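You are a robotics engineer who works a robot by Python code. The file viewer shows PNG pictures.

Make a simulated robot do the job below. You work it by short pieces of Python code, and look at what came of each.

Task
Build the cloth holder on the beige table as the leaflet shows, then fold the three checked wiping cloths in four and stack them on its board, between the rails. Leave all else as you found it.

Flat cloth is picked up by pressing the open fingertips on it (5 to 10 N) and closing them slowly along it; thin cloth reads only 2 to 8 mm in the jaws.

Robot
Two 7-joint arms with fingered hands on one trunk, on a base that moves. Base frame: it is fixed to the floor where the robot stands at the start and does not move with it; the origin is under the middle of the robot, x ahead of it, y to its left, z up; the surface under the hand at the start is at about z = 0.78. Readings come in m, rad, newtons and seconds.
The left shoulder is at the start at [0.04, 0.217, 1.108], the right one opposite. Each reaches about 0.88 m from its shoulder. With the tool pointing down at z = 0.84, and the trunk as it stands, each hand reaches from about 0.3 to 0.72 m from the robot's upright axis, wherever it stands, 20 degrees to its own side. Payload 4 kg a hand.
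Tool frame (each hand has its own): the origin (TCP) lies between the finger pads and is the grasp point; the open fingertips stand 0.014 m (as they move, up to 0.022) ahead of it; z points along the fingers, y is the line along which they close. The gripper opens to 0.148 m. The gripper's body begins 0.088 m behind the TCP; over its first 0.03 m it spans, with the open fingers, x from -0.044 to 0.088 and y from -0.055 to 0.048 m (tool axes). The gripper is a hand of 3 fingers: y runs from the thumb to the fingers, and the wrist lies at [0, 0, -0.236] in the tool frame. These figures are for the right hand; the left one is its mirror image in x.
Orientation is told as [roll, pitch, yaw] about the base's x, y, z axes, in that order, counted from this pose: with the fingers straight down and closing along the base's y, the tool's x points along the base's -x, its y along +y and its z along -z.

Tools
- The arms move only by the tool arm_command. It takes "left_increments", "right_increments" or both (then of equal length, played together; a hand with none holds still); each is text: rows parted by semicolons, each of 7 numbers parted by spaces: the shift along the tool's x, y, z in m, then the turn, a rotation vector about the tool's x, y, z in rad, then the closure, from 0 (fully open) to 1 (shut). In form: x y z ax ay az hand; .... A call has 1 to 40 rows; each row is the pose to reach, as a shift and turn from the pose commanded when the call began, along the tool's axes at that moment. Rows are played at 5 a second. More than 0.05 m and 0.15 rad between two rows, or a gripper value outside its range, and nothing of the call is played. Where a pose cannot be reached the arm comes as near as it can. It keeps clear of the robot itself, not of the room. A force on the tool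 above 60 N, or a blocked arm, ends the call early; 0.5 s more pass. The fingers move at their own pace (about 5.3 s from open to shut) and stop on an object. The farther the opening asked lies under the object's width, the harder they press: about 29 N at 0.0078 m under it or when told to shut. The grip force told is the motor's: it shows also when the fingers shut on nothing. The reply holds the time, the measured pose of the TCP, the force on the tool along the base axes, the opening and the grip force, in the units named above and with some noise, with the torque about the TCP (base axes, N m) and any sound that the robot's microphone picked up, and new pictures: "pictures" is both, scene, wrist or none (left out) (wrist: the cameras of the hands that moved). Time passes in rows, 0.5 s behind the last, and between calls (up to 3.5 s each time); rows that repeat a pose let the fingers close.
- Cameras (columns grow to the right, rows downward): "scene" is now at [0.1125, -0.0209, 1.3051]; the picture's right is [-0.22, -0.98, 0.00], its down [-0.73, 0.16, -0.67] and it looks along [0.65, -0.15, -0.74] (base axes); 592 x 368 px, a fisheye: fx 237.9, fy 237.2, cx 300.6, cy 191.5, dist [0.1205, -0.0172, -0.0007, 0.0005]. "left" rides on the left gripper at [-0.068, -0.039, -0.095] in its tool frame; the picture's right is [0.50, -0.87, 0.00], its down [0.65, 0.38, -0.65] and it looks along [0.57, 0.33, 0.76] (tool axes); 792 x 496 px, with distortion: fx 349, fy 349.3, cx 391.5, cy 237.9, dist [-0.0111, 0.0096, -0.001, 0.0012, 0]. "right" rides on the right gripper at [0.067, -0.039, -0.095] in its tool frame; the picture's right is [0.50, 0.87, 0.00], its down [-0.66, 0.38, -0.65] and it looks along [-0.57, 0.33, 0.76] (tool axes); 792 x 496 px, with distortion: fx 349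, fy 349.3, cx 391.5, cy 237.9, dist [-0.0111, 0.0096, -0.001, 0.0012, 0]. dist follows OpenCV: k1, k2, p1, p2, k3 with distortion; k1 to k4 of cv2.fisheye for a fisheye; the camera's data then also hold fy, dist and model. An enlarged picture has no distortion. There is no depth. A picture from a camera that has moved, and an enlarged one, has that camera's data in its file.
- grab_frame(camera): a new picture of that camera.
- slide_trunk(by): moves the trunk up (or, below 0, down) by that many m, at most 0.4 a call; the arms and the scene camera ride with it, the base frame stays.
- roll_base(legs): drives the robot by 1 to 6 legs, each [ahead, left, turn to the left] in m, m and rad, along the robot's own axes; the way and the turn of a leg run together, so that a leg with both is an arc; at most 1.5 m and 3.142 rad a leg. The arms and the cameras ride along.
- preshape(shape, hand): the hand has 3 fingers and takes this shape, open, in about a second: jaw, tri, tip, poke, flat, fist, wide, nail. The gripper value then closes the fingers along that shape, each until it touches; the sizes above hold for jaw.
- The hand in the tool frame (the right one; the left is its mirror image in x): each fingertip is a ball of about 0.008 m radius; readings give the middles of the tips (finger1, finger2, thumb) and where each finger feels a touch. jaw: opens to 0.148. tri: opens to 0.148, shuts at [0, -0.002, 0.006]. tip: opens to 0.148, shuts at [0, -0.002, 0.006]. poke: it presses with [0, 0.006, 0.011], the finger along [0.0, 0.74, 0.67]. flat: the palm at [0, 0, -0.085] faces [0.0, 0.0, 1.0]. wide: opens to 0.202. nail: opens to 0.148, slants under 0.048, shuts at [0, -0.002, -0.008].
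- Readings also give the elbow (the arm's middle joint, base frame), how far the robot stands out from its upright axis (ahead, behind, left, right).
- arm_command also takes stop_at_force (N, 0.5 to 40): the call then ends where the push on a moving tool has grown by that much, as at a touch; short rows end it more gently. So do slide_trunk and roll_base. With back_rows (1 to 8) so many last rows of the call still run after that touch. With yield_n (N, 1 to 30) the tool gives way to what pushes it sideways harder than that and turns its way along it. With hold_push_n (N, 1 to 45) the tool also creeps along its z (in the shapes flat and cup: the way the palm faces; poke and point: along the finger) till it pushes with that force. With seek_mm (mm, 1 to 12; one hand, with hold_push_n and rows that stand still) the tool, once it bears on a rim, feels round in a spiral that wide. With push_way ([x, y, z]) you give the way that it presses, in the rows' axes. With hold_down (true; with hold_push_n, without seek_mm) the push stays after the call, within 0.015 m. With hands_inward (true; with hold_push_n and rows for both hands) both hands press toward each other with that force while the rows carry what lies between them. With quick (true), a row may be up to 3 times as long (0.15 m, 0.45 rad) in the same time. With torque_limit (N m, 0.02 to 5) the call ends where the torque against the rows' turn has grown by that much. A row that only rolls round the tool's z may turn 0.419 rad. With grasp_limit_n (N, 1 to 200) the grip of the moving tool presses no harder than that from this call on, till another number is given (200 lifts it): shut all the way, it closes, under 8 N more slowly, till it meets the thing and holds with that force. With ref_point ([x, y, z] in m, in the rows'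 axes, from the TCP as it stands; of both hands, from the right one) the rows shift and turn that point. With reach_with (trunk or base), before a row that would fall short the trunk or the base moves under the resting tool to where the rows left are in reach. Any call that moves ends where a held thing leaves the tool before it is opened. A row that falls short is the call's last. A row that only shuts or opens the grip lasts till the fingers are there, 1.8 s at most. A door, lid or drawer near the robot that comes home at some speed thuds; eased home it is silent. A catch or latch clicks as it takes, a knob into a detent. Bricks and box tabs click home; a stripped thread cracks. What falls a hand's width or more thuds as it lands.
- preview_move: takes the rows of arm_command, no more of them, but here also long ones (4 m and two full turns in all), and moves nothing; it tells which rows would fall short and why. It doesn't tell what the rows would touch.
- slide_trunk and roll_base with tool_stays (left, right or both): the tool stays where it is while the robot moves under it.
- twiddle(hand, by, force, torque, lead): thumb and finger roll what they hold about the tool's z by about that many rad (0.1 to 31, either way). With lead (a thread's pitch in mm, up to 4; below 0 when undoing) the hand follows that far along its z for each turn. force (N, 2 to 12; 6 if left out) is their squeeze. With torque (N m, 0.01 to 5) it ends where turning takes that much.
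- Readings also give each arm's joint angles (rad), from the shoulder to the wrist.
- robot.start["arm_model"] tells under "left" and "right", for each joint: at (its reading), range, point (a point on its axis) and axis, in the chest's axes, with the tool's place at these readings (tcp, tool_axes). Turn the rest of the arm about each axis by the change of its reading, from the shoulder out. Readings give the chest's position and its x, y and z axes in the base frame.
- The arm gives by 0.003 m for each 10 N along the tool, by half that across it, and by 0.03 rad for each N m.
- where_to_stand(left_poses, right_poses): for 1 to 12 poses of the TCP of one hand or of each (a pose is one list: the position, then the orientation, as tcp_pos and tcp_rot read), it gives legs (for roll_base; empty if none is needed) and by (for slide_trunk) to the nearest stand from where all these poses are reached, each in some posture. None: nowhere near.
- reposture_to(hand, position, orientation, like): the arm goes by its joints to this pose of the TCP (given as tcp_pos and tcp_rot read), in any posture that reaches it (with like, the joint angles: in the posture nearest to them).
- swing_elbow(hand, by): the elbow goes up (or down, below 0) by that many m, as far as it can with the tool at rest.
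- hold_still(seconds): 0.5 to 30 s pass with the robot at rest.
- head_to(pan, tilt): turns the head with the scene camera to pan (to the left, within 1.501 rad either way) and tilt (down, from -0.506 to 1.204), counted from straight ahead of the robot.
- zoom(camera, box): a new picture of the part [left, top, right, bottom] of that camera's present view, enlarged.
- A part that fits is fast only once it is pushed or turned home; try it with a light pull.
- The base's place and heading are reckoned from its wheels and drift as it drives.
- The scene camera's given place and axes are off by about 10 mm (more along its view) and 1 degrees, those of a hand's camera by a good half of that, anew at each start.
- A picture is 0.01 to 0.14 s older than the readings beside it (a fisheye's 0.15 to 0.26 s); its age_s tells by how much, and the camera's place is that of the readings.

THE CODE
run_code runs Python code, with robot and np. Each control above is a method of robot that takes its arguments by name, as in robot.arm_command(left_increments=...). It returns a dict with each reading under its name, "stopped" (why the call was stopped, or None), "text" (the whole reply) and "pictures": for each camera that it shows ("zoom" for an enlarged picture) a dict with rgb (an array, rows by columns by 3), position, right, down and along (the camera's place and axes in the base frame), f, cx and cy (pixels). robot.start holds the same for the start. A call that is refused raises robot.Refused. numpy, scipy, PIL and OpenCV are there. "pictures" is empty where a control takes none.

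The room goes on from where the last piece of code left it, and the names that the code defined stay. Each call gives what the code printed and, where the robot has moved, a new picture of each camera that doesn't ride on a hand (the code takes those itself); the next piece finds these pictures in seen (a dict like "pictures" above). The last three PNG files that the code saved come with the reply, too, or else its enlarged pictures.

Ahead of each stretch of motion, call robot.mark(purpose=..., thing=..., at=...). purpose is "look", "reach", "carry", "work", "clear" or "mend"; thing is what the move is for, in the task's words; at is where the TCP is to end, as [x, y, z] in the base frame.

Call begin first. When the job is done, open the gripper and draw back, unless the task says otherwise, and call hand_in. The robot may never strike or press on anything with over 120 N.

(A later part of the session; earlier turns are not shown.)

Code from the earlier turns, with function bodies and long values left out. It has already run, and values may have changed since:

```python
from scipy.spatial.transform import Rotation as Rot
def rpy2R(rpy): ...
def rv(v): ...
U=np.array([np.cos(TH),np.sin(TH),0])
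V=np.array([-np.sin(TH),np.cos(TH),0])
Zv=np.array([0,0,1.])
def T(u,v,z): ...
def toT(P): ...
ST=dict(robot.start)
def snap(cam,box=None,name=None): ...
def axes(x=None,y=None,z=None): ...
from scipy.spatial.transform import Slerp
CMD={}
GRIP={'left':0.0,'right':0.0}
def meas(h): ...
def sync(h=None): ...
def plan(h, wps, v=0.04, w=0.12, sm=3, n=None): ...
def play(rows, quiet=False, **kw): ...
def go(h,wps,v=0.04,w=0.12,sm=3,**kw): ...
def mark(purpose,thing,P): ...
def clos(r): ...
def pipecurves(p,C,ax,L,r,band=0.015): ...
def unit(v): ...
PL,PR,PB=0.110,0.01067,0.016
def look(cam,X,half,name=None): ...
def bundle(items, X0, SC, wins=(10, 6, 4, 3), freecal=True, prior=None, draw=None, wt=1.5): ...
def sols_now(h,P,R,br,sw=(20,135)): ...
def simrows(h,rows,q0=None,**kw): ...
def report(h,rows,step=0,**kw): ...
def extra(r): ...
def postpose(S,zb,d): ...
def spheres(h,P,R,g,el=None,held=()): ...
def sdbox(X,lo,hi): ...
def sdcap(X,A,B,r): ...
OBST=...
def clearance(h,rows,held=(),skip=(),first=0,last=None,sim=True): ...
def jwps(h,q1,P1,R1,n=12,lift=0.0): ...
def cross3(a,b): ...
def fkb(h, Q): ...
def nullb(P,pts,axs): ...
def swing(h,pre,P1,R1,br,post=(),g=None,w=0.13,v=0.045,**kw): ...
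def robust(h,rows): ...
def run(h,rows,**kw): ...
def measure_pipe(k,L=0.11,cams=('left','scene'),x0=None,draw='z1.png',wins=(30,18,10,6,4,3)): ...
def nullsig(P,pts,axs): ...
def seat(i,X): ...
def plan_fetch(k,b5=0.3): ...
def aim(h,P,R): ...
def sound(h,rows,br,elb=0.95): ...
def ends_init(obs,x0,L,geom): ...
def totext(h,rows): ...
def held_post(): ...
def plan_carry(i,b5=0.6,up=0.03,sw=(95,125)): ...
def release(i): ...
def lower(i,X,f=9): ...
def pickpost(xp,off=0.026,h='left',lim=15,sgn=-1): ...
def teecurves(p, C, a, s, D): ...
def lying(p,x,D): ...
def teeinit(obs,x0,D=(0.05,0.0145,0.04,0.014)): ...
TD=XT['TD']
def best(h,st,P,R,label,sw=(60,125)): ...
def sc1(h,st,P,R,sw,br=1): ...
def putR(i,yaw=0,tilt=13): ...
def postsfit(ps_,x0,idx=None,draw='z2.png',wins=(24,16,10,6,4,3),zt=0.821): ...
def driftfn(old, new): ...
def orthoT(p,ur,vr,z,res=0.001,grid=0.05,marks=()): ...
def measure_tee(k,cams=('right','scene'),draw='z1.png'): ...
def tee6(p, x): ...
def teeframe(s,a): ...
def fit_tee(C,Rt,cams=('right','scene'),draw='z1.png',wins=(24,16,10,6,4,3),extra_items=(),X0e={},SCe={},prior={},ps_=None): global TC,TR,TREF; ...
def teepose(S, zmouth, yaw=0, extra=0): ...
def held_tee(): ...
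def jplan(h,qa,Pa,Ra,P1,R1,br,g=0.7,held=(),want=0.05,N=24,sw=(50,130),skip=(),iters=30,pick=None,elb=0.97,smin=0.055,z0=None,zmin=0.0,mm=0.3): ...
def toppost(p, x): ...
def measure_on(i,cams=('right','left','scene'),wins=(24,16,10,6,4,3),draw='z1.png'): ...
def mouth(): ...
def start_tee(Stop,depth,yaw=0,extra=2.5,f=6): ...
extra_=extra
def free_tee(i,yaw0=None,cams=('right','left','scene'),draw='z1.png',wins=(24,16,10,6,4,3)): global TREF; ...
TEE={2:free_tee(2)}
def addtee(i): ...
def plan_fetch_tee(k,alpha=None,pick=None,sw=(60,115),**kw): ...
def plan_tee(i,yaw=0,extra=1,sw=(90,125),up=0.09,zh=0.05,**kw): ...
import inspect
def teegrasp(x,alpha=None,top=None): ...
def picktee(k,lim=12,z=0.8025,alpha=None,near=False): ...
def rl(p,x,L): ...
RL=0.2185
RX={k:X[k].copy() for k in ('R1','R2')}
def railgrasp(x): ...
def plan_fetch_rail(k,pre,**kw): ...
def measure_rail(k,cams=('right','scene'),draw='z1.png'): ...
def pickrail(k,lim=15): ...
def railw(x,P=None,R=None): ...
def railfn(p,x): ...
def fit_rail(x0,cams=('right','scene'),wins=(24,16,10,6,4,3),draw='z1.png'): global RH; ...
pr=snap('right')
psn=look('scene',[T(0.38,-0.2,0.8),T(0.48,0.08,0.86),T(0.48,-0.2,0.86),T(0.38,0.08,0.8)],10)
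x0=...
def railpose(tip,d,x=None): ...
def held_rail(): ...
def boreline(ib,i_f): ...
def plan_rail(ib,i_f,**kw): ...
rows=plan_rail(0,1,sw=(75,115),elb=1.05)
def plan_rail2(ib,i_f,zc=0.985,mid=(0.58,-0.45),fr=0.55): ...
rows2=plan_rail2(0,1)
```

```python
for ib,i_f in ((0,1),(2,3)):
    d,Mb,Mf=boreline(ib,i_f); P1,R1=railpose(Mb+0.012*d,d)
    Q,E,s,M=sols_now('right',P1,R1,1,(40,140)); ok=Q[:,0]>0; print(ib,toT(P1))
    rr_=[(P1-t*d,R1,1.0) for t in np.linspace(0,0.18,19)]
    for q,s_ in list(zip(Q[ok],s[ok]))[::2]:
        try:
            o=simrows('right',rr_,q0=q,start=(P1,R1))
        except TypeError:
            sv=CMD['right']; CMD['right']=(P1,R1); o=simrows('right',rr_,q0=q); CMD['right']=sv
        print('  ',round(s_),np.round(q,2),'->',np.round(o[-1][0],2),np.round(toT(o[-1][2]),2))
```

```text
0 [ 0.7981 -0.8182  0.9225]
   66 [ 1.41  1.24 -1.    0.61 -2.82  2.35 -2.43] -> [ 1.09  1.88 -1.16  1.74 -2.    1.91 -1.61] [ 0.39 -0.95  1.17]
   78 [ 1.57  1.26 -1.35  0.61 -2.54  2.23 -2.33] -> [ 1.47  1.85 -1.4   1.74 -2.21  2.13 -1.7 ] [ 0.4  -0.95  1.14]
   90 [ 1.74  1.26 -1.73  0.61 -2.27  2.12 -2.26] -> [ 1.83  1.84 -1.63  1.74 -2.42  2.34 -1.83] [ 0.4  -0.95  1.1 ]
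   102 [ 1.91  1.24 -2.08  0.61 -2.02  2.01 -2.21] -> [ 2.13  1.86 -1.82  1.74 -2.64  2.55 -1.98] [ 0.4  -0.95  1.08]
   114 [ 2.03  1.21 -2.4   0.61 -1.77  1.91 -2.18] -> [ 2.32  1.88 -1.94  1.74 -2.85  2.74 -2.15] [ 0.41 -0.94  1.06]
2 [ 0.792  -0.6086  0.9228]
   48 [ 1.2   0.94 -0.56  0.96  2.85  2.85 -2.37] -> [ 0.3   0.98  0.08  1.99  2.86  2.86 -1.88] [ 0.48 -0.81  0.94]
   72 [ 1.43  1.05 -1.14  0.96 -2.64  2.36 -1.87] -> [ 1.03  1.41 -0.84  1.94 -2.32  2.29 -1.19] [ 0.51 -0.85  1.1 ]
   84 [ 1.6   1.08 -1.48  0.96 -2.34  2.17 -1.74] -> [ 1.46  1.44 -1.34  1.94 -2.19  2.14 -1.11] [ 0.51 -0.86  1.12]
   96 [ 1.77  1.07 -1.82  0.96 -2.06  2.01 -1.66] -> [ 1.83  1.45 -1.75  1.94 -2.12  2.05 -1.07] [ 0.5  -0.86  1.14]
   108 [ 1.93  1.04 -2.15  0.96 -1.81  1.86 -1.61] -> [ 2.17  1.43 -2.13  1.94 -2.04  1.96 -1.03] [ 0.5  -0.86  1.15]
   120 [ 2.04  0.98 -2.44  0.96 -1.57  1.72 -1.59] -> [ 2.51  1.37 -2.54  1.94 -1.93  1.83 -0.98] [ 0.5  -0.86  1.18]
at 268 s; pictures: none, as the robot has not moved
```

```python
src=inspect.getsource(jplan)
src=src.replace("zmin=0.0,mm=0.3):","zmin=0.0,mm=0.3,wq=0.0,zmax=9.0):").replace("Z*0.1],1)","Z*0.1,(qs[:,-1]-q1)*wq,np.maximum(Pw[...,2]-zmax,0)*15],1)")
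exec(src); JPLAN_SRC=src
def plan_rail(ib,i_f,**kw):
    d,Mb,Mf=boreline(ib,i_f); P1,R1=railpose(Mb+0.012*d,d); P,R=CMD['right']
    rows=swing('right',[(P+0.05*Zv-0.005*V,R,None,0.03)],P1+0.06*Zv+0.002*U,R1,1,post=[(P1+0.02*Zv+0.004*U,R1,None,0.02),(P1,R1,None,0.012)],held=held_rail(),want=0.04,zmin=0.89,w=0.11,v=0.04,**kw)
    print(clearance('right',rows,held_rail(),first=3,last=len(rows)-5)); robust('right',rows); mark('carry','purple rail',railpose(Mf-0.02*d,d)[0])
    end=plan('right',[(r_[0],r_[1],None) for r_ in rows]+[(P1-0.18*d,R1,None,0.02)],sm=0,w=0.15,v=0.05); print('to the end',report('right',end)); return rows
rows=plan_rail(0,1,sw=(76,86),elb=1.04,wq=2.0,zmax=1.02,smin=0.035); report('right',rows,step=3); print(sound('right',rows,1))
```

```text
jplan cost 2.5 end err 0.0043 0.001 clear 0.035 sig 0.032 [ 1.93  1.18 -1.83  0.45 -2.41  2.29 -2.45]
{'n': 33, 'q': array([ 1.75,  1.29, -1.7 ,  0.65, -2.3 ,  2.13, -2.24]), 'margin': 0.44, 'j': 5, 'err': 0.0017, 'elbz': 1.114, 'elb': array([ 0.54, -0.81,  1.14]), 'dq': 0.19, 'tcpz': 0.843}
{'tee0': (0.028, 27, 'rail'), 'leaflet': (0.041, 9, 'cam'), 'wall': (0.042, 27, 'cam'), 'rack': (0.056, 3, 'rail'), 'post0': (0.057, 27, 'rail')}
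   0.12 0.02 [ 1.78  1.28 -1.76  0.64 -2.26  2.12 -2.24] 0.49 5 0.0017 1.125 0.18
   -0.12 0.02 [ 1.71  1.28 -1.64  0.64 -2.34  2.15 -2.26] 0.4 5 0.0017 1.102 0.19
   0 0.005 [ 1.75  1.29 -1.7   0.65 -2.3   2.13 -2.24] 0.44 5 0.0002 1.114 0.19
   0 0.05 [ 1.74  1.29 -1.69  0.65 -2.3   2.14 -2.25] 0.43 5 0.001 1.114 0.19
to the end {'n': 29, 'q': array([ 1.82,  1.86, -1.61,  1.75, -2.42,  2.35, -1.83]), 'margin': 0.44, 'j': 5, 'err': 0.0022, 'elbz': 1.104, 'elb': array([ 0.4 , -0.95,  1.1 ]), 'dq': 0.25, 'tcpz': 0.887}
0 [ 1.56  0.14 -1.68  1.37 -2.11  1.75  1.37] tcp [ 0.441 -0.143  0.843] el [ 0.51 -0.41  1.11]
3 [ 1.63  0.22 -1.63  1.41 -2.    1.82  1.26] tcp [ 0.449 -0.163  0.897] el [ 0.52 -0.44  1.14]
6 [ 1.6   0.46 -1.53  1.42 -1.78  1.86  0.92] tcp [ 0.483 -0.222  0.929] el [ 0.56 -0.51  1.13]
9 [ 1.58  0.72 -1.44  1.42 -1.59  1.92  0.51] tcp [ 0.529 -0.296  0.971] el [ 0.58 -0.61  1.13]
12 [ 1.57  1.   -1.39  1.42 -1.5   2.01  0.04] tcp [ 0.581 -0.392  1.008] el [ 0.57 -0.71  1.13]
15 [ 1.61  1.24 -1.39  1.38 -1.53  2.11 -0.47] tcp [ 0.63  -0.497  1.022] el [ 0.55 -0.79  1.13]
18 [ 1.67  1.39 -1.44  1.26 -1.7   2.22 -1.02] tcp [ 0.677 -0.598  1.01 ] el [ 0.52 -0.84  1.14]
21 [ 1.74  1.41 -1.52  1.04 -1.97  2.29 -1.57] tcp [ 0.731 -0.686  0.984] el [ 0.51 -0.85  1.14]
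24 [ 1.84  1.32 -1.65  0.76 -2.25  2.32 -2.05] tcp [ 0.777 -0.759  0.969] el [ 0.53 -0.82  1.15]
27 [ 1.92  1.22 -1.79  0.54 -2.42  2.29 -2.39] tcp [ 0.8   -0.815  0.974] el [ 0.54 -0.79  1.17]
30 [ 1.77  1.27 -1.71  0.63 -2.32  2.15 -2.27] tcp [ 0.799 -0.818  0.929] el [ 0.54 -0.81  1.15]
32 [ 1.75  1.29 -1.7   0.65 -2.3   2.13 -2.24] tcp [ 0.798 -0.818  0.922] el [ 0.54 -0.81  1.14]
True
at 268 s; pictures: none, as the robot has not moved
```

```python
r=run('right',rows); sync('right')
print(ST['right_fingertips'])
def teefn(i):
    def fn(p,x):
        Rr=rv(x[3:])@TEE[i][1]; return teecurves(p,T(*x[:3]),Rr[:,0],Rr[:,1],TD)
    return fn
def fit_all(tees,cams=('right','left','scene'),wins=(16,10,6,4,3),draw='z1.png',skip=()):
    global RH
    e=railw(RH); pts={}
    ps_=[]
    for cm in cams:
        pp=[e[1],e[1]+0.12*unit(e[0]-e[1])]+([e[0]] if cm=='right' else [])+[TEE[i][0]+s*0.03*U+t*0.02*Zv for i in tees for s in (1,-1) for t in (1,-1)]
        ps_.append(look(cm,pp,{'scene':8,'left':12,'right':25}[cm]))
    it=[(p,['r'],railfn) for p in ps_]+[(p,['t%d'%i],teefn(i)) for p in ps_ for i in tees if (p['cam'],i) not in skip]
    X0={'r':RH,**{'t%d'%i:np.r_[toT(TEE[i][0]),0,0,0] for i in tees}}; SC={'r':[1e-3]*3+[0.01]*2,**{'t%d'%i:[1e-3]*3+[0.01]*3 for i in tees}}
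    X,SD=bundle(it,X0,SC,freecal=False,wins=wins,draw=draw,prior={'t%d'%i:(X0['t%d'%i],[0.002,0.002,0.0005,0.02,0.02,0.02]) for i in tees})
    RH=X['r']; e=railw(RH); d=unit(e[0]-e[1]); print('in hand',RH,'rear',toT(e[0]),'tip',toT(e[1]),'dir',toT(d))
    for i in tees:
        x=X['t%d'%i]; TEE[i]=(T(*x[:3]),rv(x[3:])@TEE[i][1]); M=TEE[i][0]+TEE[i][1][:,0]*TD[0]/2
        print('tee',i,x[:3],'bar',toT(TEE[i][1][:,0]),'tip-mouth',toT(e[1]-M),'axis at mouth',toT(e[1]+d*((M-e[1])@d)-M))
    return ps_
snap('right',None,'z2.png'); snap('left',None,'z3.png');
```

```text
off by right 0.004 0.006
right t=275.3 uvz [ 0.7949 -0.8205  0.9234] F [-0.2  0.3 -0.8] w 0.0297 gf 15.3 q [ 1.73  1.32 -1.65  0.72 -2.34  2.15 -2.22] stopped: None
elbow [ 0.532 -0.822  1.139]
[[0.0088, 0.0092, -0.0002], [-0.0088, 0.0089, 0.0015], [-0.0001, -0.0212, 0.0058]]
at 275 s; pictures: scene, z2.png, z3.png
```

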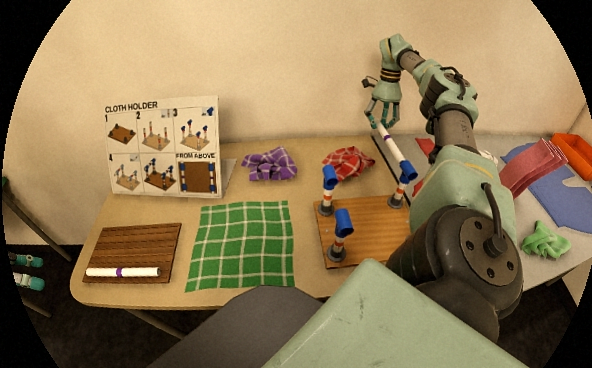

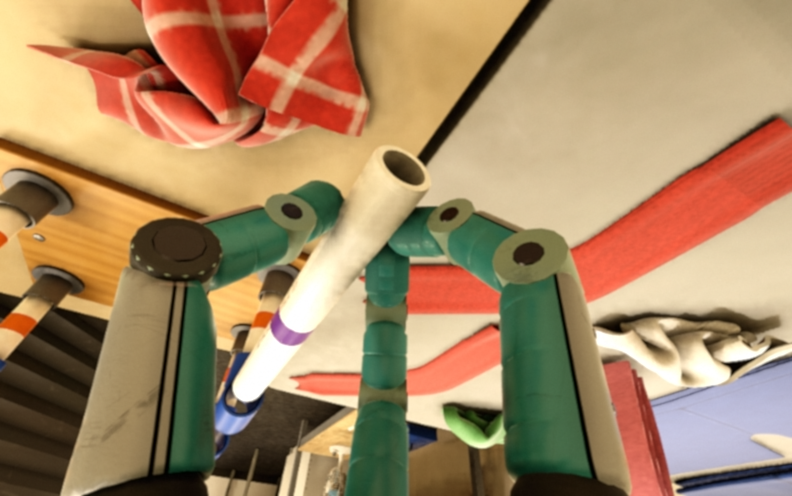

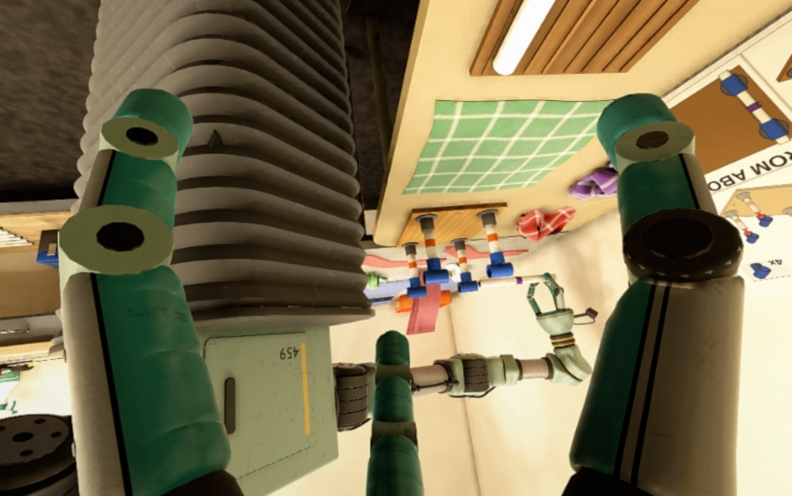

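```python
ps_=fit_all([0,1],skip=[('scene',1),('right',1)])
```

```text
median px [0.41, 0.14, 0.26, 0.35, 0.61, 0.41, 0.36]
in hand [-0.0786 -0.0056  0.0104 -0.0078 -0.1006] rear [ 0.8249 -0.8139  0.9214] tip [ 0.6065 -0.8167  0.9183] dir [0.9998 0.013  0.0143]
tee 0 [ 0.5722 -0.8183  0.9216] bar [ 0.9996  0.0285 -0.0006] tip-mouth [ 0.0107  0.0009 -0.0033] axis at mouth [ 0.      0.0008 -0.0035]
tee 1 [ 0.4314 -0.8197  0.9221] bar [ 0.9999  0.006  -0.0114] tip-mouth [ 0.1515  0.0028 -0.0036] axis at mouth [ 0.0001  0.0008 -0.0058]
at 275 s; pictures: z1.png
```

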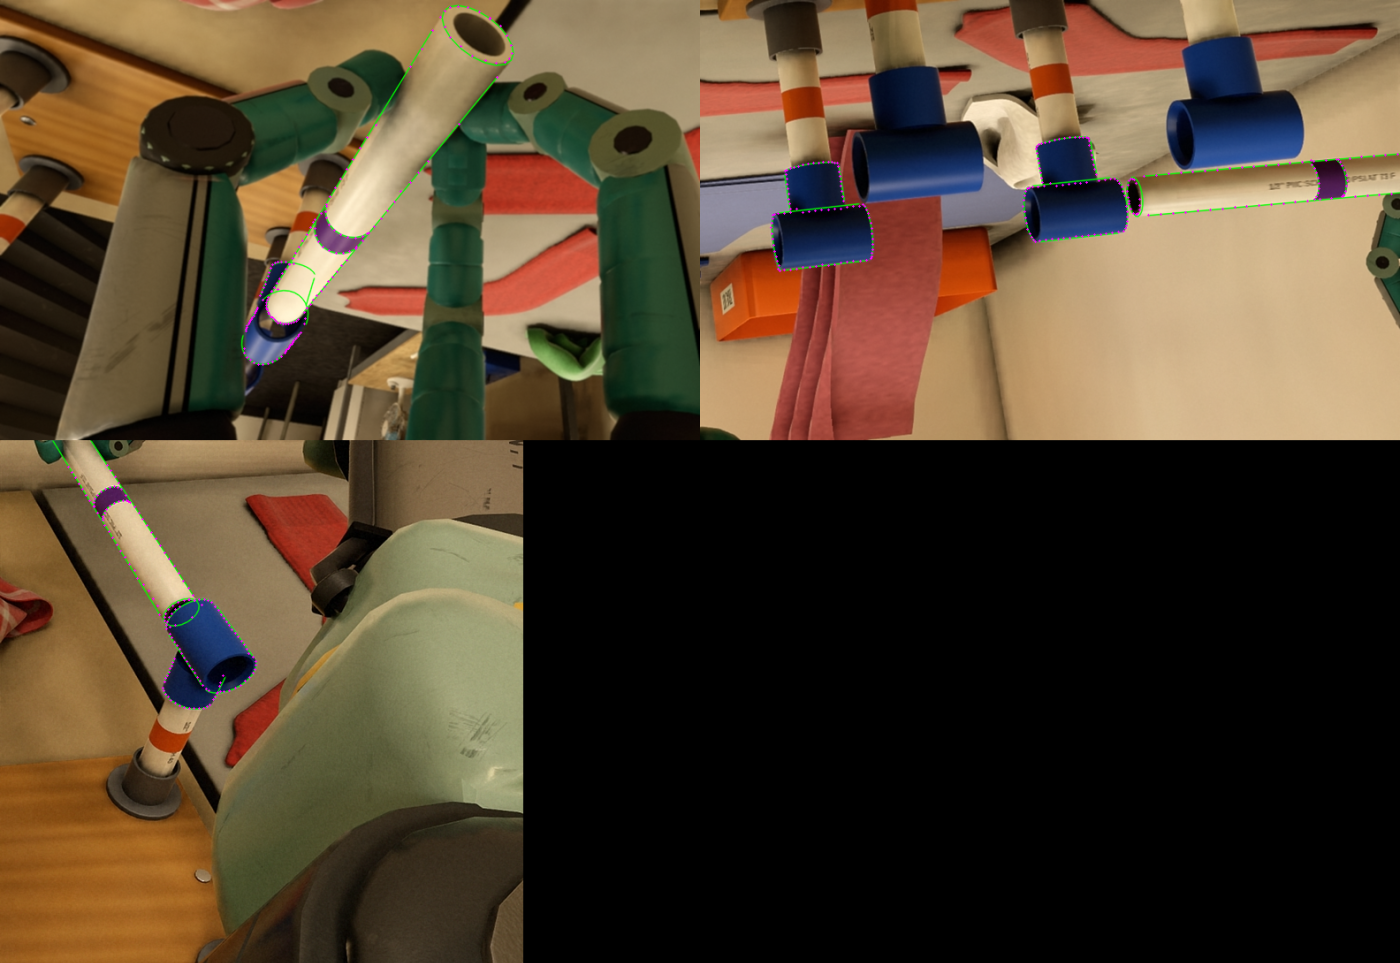

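```python
d,Mb,Mf=boreline(0,1)
Pa,Ra=railpose(Mb+0.005*d,d); Pb,_=railpose(Mb-0.012*d,d); Pc,_=railpose(Mf+0.012*d,d)
mark('work','slide the rail through the tees',railpose(Mf-0.02*d,d)[0])
r=go('right',[(Pa,Ra,None,0.003,3),(Pb,Ra,None,0.003),(Pc,Ra,None,0.005)],sm=1,stop_at_force=4); extra_(r)
print(toT(railw(RH)[1]-Mf))
look('left',[Mb+0.1*d,Mf-0.06*d],25,'z2.png');
```

```text
right t=282.5 uvz [ 0.6553 -0.8231  0.9237] F [-0.6 -0.1 -0.6] w 0.0297 gf 14.8 q [ 1.84  1.76 -1.64  1.58 -2.43  2.34 -1.89] stopped: None
{'stops so far': 1}
[ 0.0118  0.0012 -0.0001]
at 283 s; pictures: scene, z2.png
```

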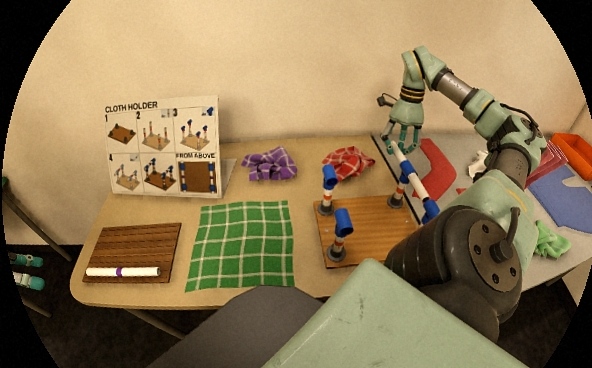

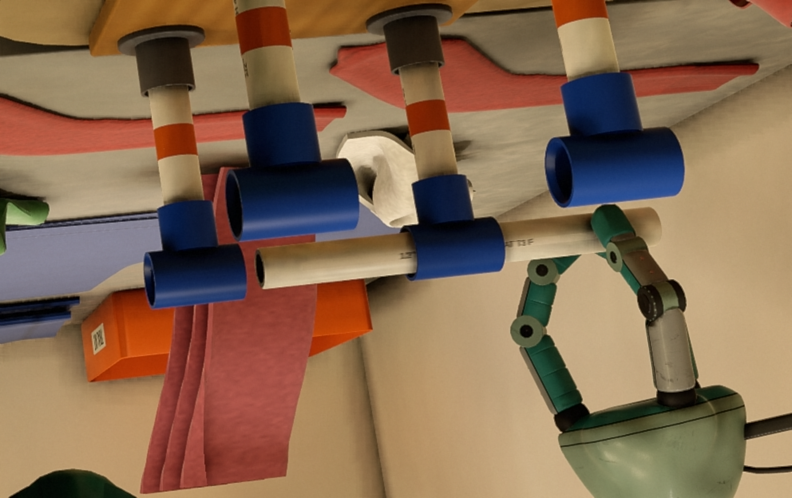

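```python
sync('right')
ps_=fit_all([0,1])
```

```text
median px [0.68, 0.53, 0.54, 0.63, 0.46, 0.54, 0.45, 0.7, 0.48]
in hand [-0.0768 -0.0055  0.0098 -0.0053 -0.0974] rear [ 0.6871 -0.817   0.9212] tip [ 0.4686 -0.8182  0.9225] dir [ 1.      0.0055 -0.0059]
tee 0 [ 0.5727 -0.8172  0.9219] bar [ 0.9996  0.0259 -0.0106] tip-mouth [-0.1277 -0.0015  0.0009] axis at mouth [ 0.     -0.0008  0.0001]
tee 1 [ 0.4327 -0.8199  0.9222] bar [ 1.     -0.0054 -0.0084] tip-mouth [0.0122 0.0019 0.0005] axis at mouth [-0.      0.0018  0.0006]
at 283 s; pictures: z1.png
```

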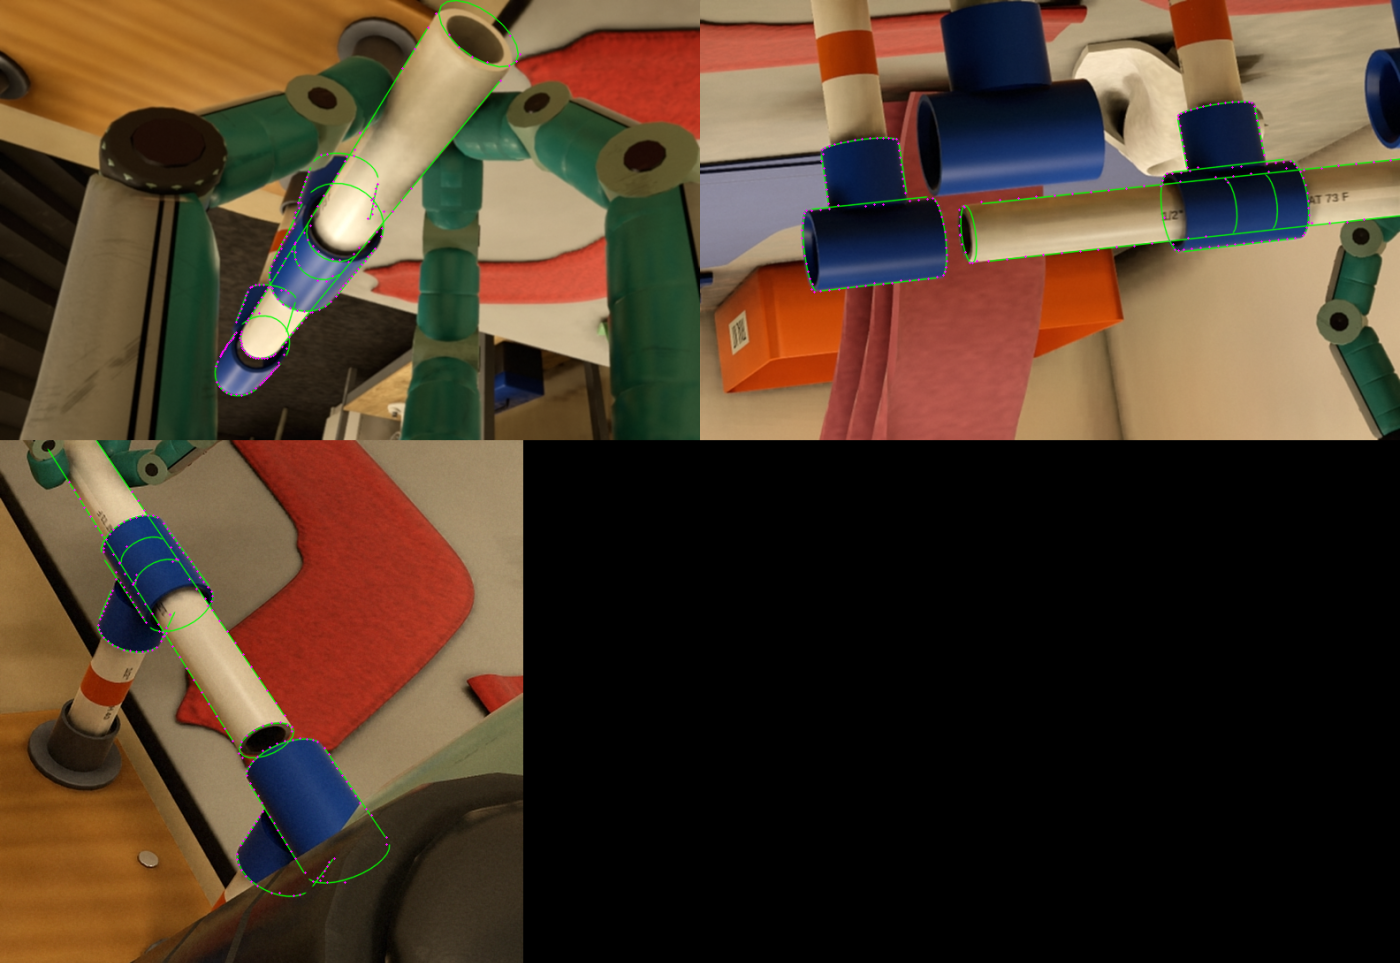

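```python
d,Mb,Mf=boreline(0,1)
Pa,Ra=railpose(Mf+0.005*d,d); Pb,_=railpose(Mf-0.019*d,d); print(toT(Pb))
r=go('right',[(Pa,Ra,None,0.003,3),(Pb,Ra,None,0.004)],sm=1,stop_at_force=4); extra_(r)
print(toT(railw(RH)[1]-Mf))
look('left',[Mb+0.1*d,Mf-0.06*d],25,'z2.png'); snap('right',None,'z1.png');
```

```text
[ 0.6241 -0.8227  0.9239]
right t=284.9 uvz [ 0.6241 -0.8223  0.9244] F [-0.2  0.1 -0.8] w 0.0297 gf 15.4 q [ 1.82  1.83 -1.61  1.73 -2.44  2.38 -1.86] stopped: None
{'stops so far': 1}
[-0.019   0.0001  0.0015]
at 285 s; pictures: scene, z2.png, z1.png
```

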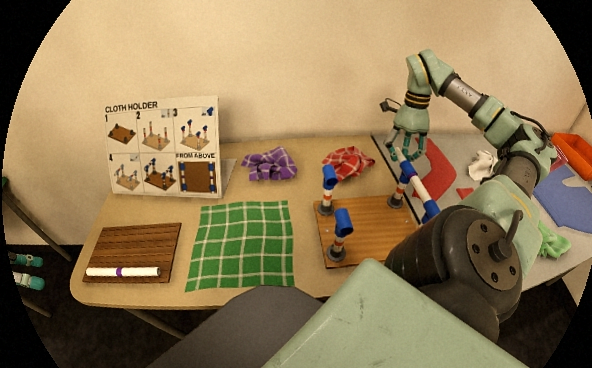

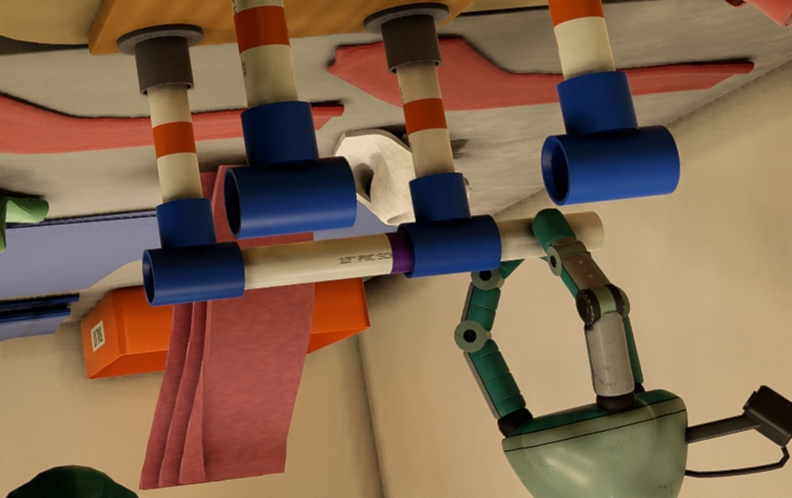

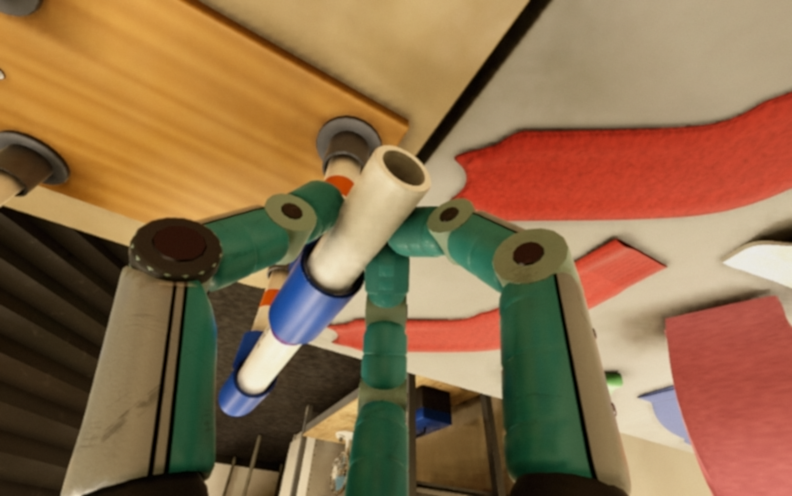

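```python
def finish_rail(ib,i_f):
    sync('right'); P,R=CMD['right']; d=unit(TEE[ib][0]-TEE[i_f][0]); y=R[:,1]; rear=railw(RH)[0]; g=clos(0.029)
    mid=(TEE[ib][0]+TEE[i_f][0])/2; goal=mid+d*RL/2; th=np.array([0,-0.029,0.006])
    rear=mid+d*((rear-mid)@d)
    Pb=rear+0.014*d-0.001*Zv-R@th; Pe=goal+0.0085*d-0.001*Zv-R@th; back=(Pb-P)@d
    mark('work','push the rail to the middle',Pe)
    r0=[(P+0.0005*y,R,g),(P+0.001*y+0.001*d,R,g),(P+0.002*y+0.003*d,R,g)]
    sv=CMD['right'],GRIP['right']; CMD['right']=r0[-1][:2]; GRIP['right']=g
    r1=plan('right',[(P+0.003*y+back*d,R,g,0.015),(Pb,R,g,0.012)],sm=1); CMD['right'],GRIP['right']=sv
    r=play({'right':r0+r1}); print(ST['right_fingertips'])
    r=go('right',[(Pe,R,g,0.005)],sm=1,stop_at_force=6); extra_(r); return goal
goal=finish_rail(0,1)
look('left',[TEE[0][0]+0.1*U,TEE[1][0]-0.06*U],25,'z2.png'); snap('right',None,'z1.png');
```

```text
right t=287.9 uvz [ 0.67   -0.8442  0.9262] F [-0.7  0.1 -0.1] w 0.0419 gf 0.1 q [ 1.76  1.74 -1.58  1.48 -2.44  2.33 -1.99] stopped: None
[[0.025, 0.0142, 0.0057], [-0.0248, 0.0151, 0.0055], [0.0008, -0.0287, 0.0058]]
right t=290.7 uvz [ 0.6211 -0.845   0.9266] F [-0.1  0.1 -0.4] w 0.0419 gf 0.1 q [ 1.7   1.87 -1.51  1.7  -2.4   2.33 -1.9 ] stopped: None
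{'stops so far': 1}
at 291 s; pictures: scene, z2.png, z1.png
```

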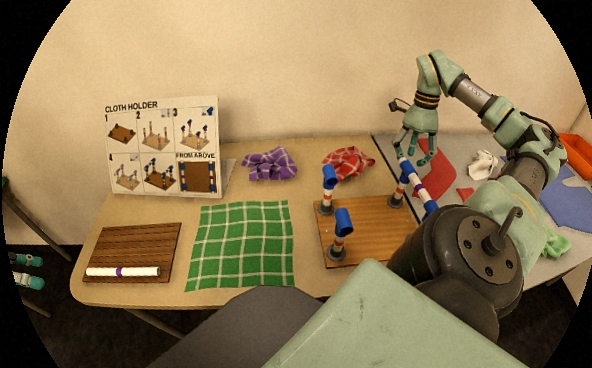

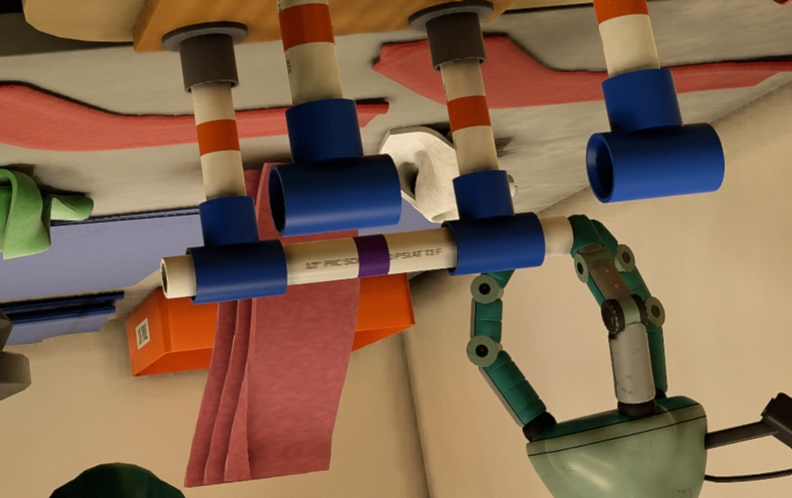

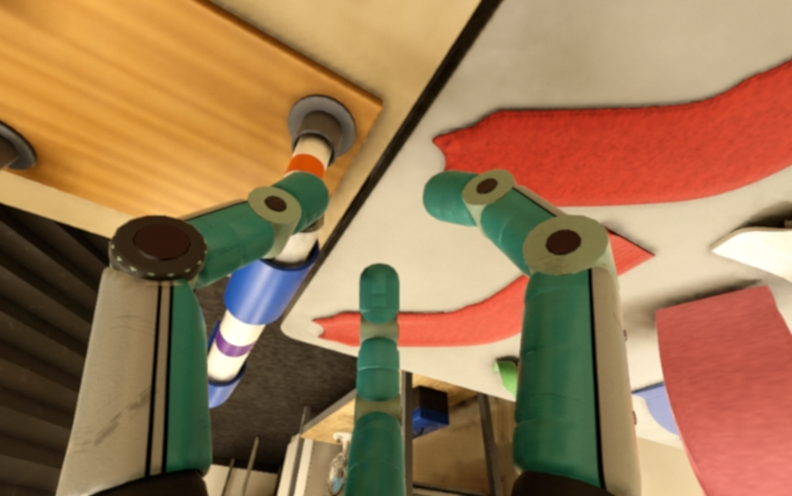

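```python
C_=toT((TEE[0][0]+TEE[1][0])/2)
OBST['railR']=(lambda C:lambda X:sdcap(X,C-np.array([0.105,0,0]),C+np.array([0.105,0,0]),0.012))(C_)
ps_=measure_rail('R2',cams=('scene','left') if False else ('scene',))
sync('right'); P,R=CMD['right']; pre=[(P+0.012*U+0.01*Zv,R,None,0.012),(P+0.015*U+0.075*Zv,R,None)]
rows=plan_fetch_rail('R2',pre,sw=(85,110),elb=1.03,wq=1.0,zmax=1.03)
report('right',rows,step=3); print(sound('right',rows,1))
```

```text
median px [0.33]
R2 [ 0.4019 -0.0642  0.7999 -0.0251 -0.0005] [0.0012 0.0011 0.0009 0.0021 0.0024] change [-0.     -0.      0.0003  0.0007 -0.0006]
jplan cost 2.0 end err 0.0050 0.000 clear 0.050 sig 0.059 [ 1.55  0.15 -1.49  1.53 -2.26  2.02  1.39]
{'n': 28, 'q': array([ 1.49,  0.1 , -1.55,  1.45, -2.28,  1.92,  1.41]), 'margin': 0.28, 'j': 6, 'err': 0.0019, 'elbz': 1.091, 'elb': array([ 0.5 , -0.41,  1.09]), 'dq': 0.21, 'tcpz': 0.853}
{'rack': (0.027, 27, 'tip'), 'railR': (0.041, 3, 'tip'), 'tee0': (0.046, 3, 'tip'), 'table': (0.058, 27, 'tip')}
   0.12 0.02 [ 1.53  0.1  -1.61  1.44 -2.19  1.84  1.45] 0.24 6 0.0019 1.105 0.22
   -0.12 0.02 [ 1.44  0.1  -1.48  1.44 -2.37  2.    1.36] 0.33 6 0.0019 1.078 0.21
   0 0.005 [ 1.49  0.1  -1.55  1.45 -2.28  1.92  1.41] 0.28 6 0.0002 1.092 0.21
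   0 0.05 [ 1.48  0.1  -1.53  1.45 -2.3   1.94  1.4 ] 0.28 6 0.0008 1.088 0.21
0 [ 1.69  1.86 -1.51  1.7  -2.4   2.33 -1.9 ] tcp [ 0.622 -0.845  0.927] el [ 0.39 -0.96  1.11]
3 [ 1.54  1.8  -1.23  1.61 -2.54  2.57 -2.08] tcp [ 0.637 -0.841  0.982] el [ 0.41 -0.95  1.13]
6 [ 1.75  1.68 -1.35  1.77 -2.35  2.31 -1.67] tcp [ 0.669 -0.733  0.998] el [ 0.44 -0.92  1.13]
9 [ 1.79  1.52 -1.41  1.89 -2.08  2.03 -1.07] tcp [ 0.656 -0.603  1.011] el [ 0.49 -0.89  1.14]
12 [ 1.72  1.31 -1.39  1.89 -1.92  1.97 -0.48] tcp [ 0.612 -0.504  1.001] el [ 0.53 -0.82  1.14]
15 [ 1.62  1.09 -1.38  1.83 -1.85  1.98 -0.  ] tcp [ 0.567 -0.432  0.974] el [ 0.57 -0.75  1.14]
18 [ 1.53  0.81 -1.39  1.73 -1.85  1.98  0.51] tcp [ 0.513 -0.349  0.939] el [ 0.58 -0.65  1.12]
21 [ 1.52  0.44 -1.43  1.63 -2.02  1.99  1.07] tcp [ 0.446 -0.242  0.909] el [ 0.56 -0.51  1.11]
24 [ 1.54  0.14 -1.52  1.52 -2.25  1.97  1.41] tcp [ 0.399 -0.157  0.886] el [ 0.51 -0.42  1.11]
27 [ 1.49  0.1  -1.55  1.45 -2.28  1.92  1.41] tcp [ 0.399 -0.143  0.853] el [ 0.5  -0.41  1.09]
27 [ 1.49  0.1  -1.55  1.45 -2.28  1.92  1.41] tcp [ 0.399 -0.143  0.853] el [ 0.5  -0.41  1.09]
True
at 291 s; pictures: z1.png
```

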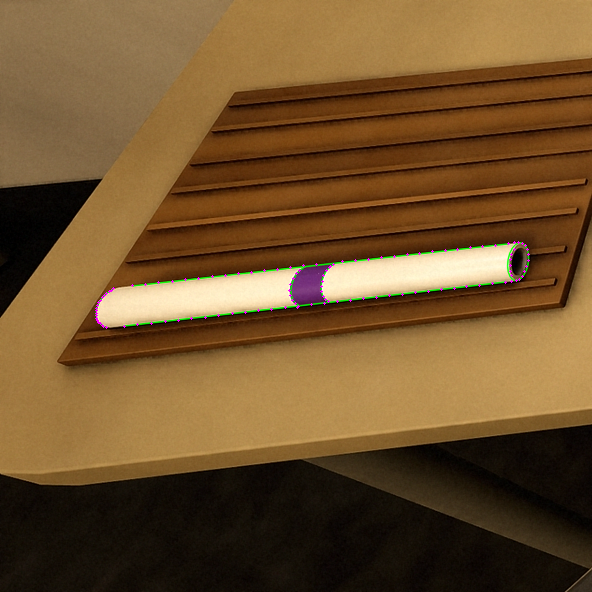

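```python
r=run('right',rows); sync('right')
ps_=measure_rail('R2')
if np.linalg.norm(RX['R2'][:2]-np.array([0.402,-0.064]))<0.005:
    P2,R=pickrail('R2'); snap('right',None,'z2.png');
```

```text
right t=297.7 uvz [ 0.3982 -0.1434  0.8535] F [-0.4 -0.4 -0.1] w 0.0485 gf 0.1 q [ 1.39  0.1  -1.4   1.46 -2.48  2.1   1.3 ] stopped: None
elbow [ 0.496 -0.407  1.061]
median px [0.52, 0.22]
R2 [ 0.4007 -0.0637  0.8002 -0.0251 -0.0011] [0.0005 0.0005 0.0005 0.0013 0.0019] change [-0.0012  0.0006  0.0003 -0.     -0.0006]
right t=300.4 uvz [ 0.3977 -0.1418  0.8034] F [-1.  -0.4  2.7] w 0.0482 gf 0.1 q [ 1.33  0.09 -1.46  1.43 -2.48  1.97  1.35] stopped: None
right t=301.6 uvz [ 0.396  -0.1421  0.8021] F [-0.2 -0.3  0.3] w 0.0304 gf 15.2 q [ 1.33  0.09 -1.47  1.44 -2.48  1.97  1.36] stopped: None
[[0.0068, 0.0093, -0.0009], [-0.0082, 0.0094, 0.0002], [0.0001, -0.0223, 0.0045]] [[0.0064, 0.0032, 0.0004], [-0.0074, 0.0044, 0.0008], [0.0003, -0.0178, 0.0052]]
at 302 s; pictures: scene, z1.png, z2.png
```

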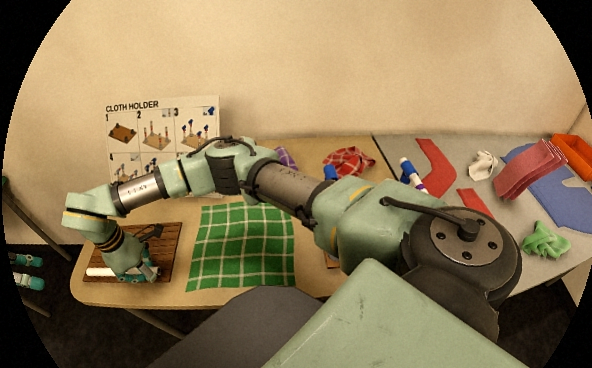

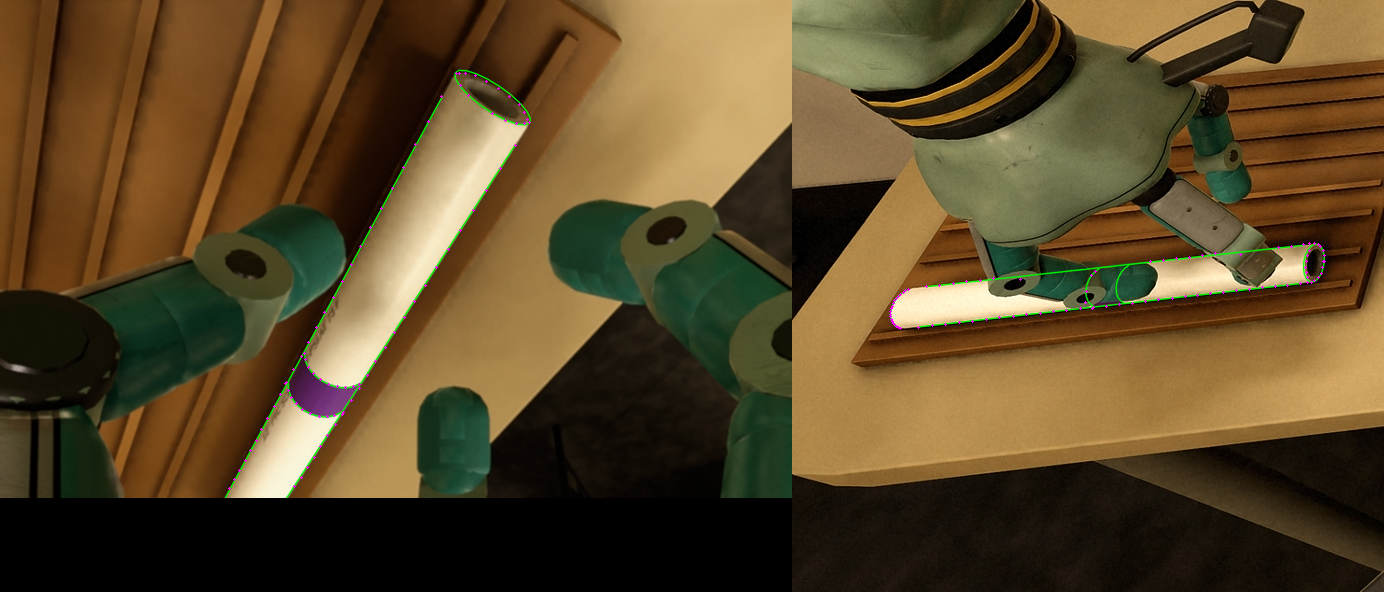

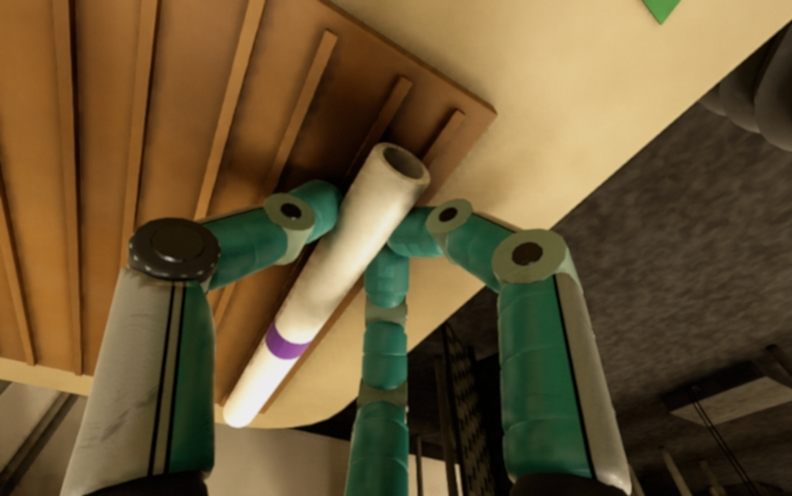

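```python
RH=np.array([-0.0786,-0.0056,0.0104,-0.0078,-0.1006])
rows=plan_rail(2,3,sw=(88,102),elb=1.04,wq=2.0,zmax=1.03,smin=0.04); report('right',rows,step=3); print(sound('right',rows,1))
```

```text
jplan cost 1.9 end err 0.0043 0.003 clear 0.036 sig 0.061 [ 1.89  1.01 -1.83  0.84 -2.19  2.22 -1.84]
{'n': 30, 'q': array([ 1.74,  1.08, -1.73,  0.98, -2.14,  2.06, -1.68]), 'margin': 0.38, 'j': 5, 'err': 0.0016, 'elbz': 1.037, 'elb': array([ 0.56, -0.74,  1.15]), 'dq': 0.2, 'tcpz': 0.804}
{'tee2': (0.028, 24, 'rail'), 'rack': (0.039, 3, 'rail'), 'leaflet': (0.041, 12, 'pip'), 'wall': (0.047, 24, 'cam'), 'post2': (0.056, 24, 'rail')}
   0.12 0.02 [ 1.76  1.08 -1.78  0.97 -2.1   2.04 -1.67] 0.45 5 0.0016 1.047 0.2
   -0.12 0.02 [ 1.71  1.09 -1.69  0.97 -2.17  2.09 -1.69] 0.31 5 0.0015 1.027 0.2
   0 0.005 [ 1.74  1.08 -1.73  0.98 -2.14  2.06 -1.68] 0.38 5 0.0002 1.037 0.2
   0 0.05 [ 1.74  1.08 -1.73  0.98 -2.14  2.06 -1.68] 0.38 5 0.0005 1.037 0.2
to the end {'n': 28, 'q': array([ 1.75,  1.46, -1.64,  1.94, -2.13,  2.09, -1.08]), 'margin': 0.43, 'j': 5, 'err': 0.002, 'elbz': 1.065, 'elb': array([ 0.5 , -0.86,  1.13]), 'dq': 0.25, 'tcpz': 0.85}
0 [ 1.33  0.09 -1.47  1.44 -2.48  1.98  1.36] tcp [ 0.396 -0.142  0.804] el [ 0.49 -0.41  1.04]
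3 [ 1.45  0.17 -1.41  1.53 -2.39  2.06  1.28] tcp [ 0.411 -0.156  0.879] el [ 0.51 -0.42  1.08]
6 [ 1.58  0.39 -1.31  1.63 -2.21  2.08  0.97] tcp [ 0.465 -0.203  0.972] el [ 0.55 -0.49  1.13]
9 [ 1.66  0.65 -1.26  1.62 -2.01  2.13  0.53] tcp [ 0.524 -0.285  1.028] el [ 0.58 -0.59  1.16]
12 [ 1.64  0.89 -1.32  1.45 -1.87  2.19 -0.01] tcp [ 0.594 -0.376  1.015] el [ 0.58 -0.67  1.15]
15 [ 1.61  1.02 -1.44  1.22 -1.86  2.23 -0.56] tcp [ 0.664 -0.461  0.973] el [ 0.57 -0.72  1.14]
18 [ 1.68  1.07 -1.59  1.04 -1.97  2.24 -1.1 ] tcp [ 0.723 -0.533  0.951] el [ 0.57 -0.74  1.14]
21 [ 1.78  1.06 -1.71  0.96 -2.09  2.23 -1.49] tcp [ 0.763 -0.576  0.96 ] el [ 0.57 -0.73  1.16]
24 [ 1.87  1.05 -1.8   0.91 -2.19  2.2  -1.77] tcp [ 0.793 -0.607  0.975] el [ 0.56 -0.73  1.18]
27 [ 1.75  1.08 -1.74  0.96 -2.14  2.08 -1.69] tcp [ 0.794 -0.609  0.93 ] el [ 0.56 -0.74  1.15]
29 [ 1.74  1.08 -1.73  0.98 -2.14  2.06 -1.68] tcp [ 0.792 -0.609  0.924] el [ 0.56 -0.74  1.15]
True
at 302 s; pictures: none, as the robot has not moved
```

```python
r=run('right',rows); sync('right'); print(ST['right_fingertips'])
ps_=fit_all([2,3],skip=[('right',3)],wins=(24,16,10,6,4,3))
```

```text
right t=308.8 uvz [ 0.794  -0.6084  0.9226] F [-0.6 -0.2 -0.8] w 0.0297 gf 14.7 q [ 1.76  1.07 -1.78  0.97 -2.11  2.06 -1.68] stopped: None
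elbow [ 0.567 -0.741  1.152]
[[0.0068, 0.0093, -0.0009], [-0.008, 0.0087, 0.001], [0.0004, -0.0227, 0.0051]]
median px [0.35, 0.25, 0.34, 0.48, 0.69, 0.49, 0.39, 0.43]
in hand [-0.0791 -0.0064  0.0099 -0.0049 -0.0929] rear [ 0.8235 -0.601   0.9198] tip [ 0.605  -0.6055  0.9214] dir [ 0.9998  0.0205 -0.0074]
tee 2 [ 0.569  -0.6074  0.9217] bar [ 0.9999  0.0154 -0.0023] tip-mouth [ 0.0124  0.0015 -0.0002] axis at mouth [-0.      0.0013 -0.0001]
tee 3 [ 0.4295 -0.6093  0.9224] bar [ 0.9997  0.0227 -0.003 ] tip-mouth [ 0.152   0.0032 -0.0008] axis at mouth [-0.      0.0001  0.0003]
at 309 s; pictures: scene, z1.png
```

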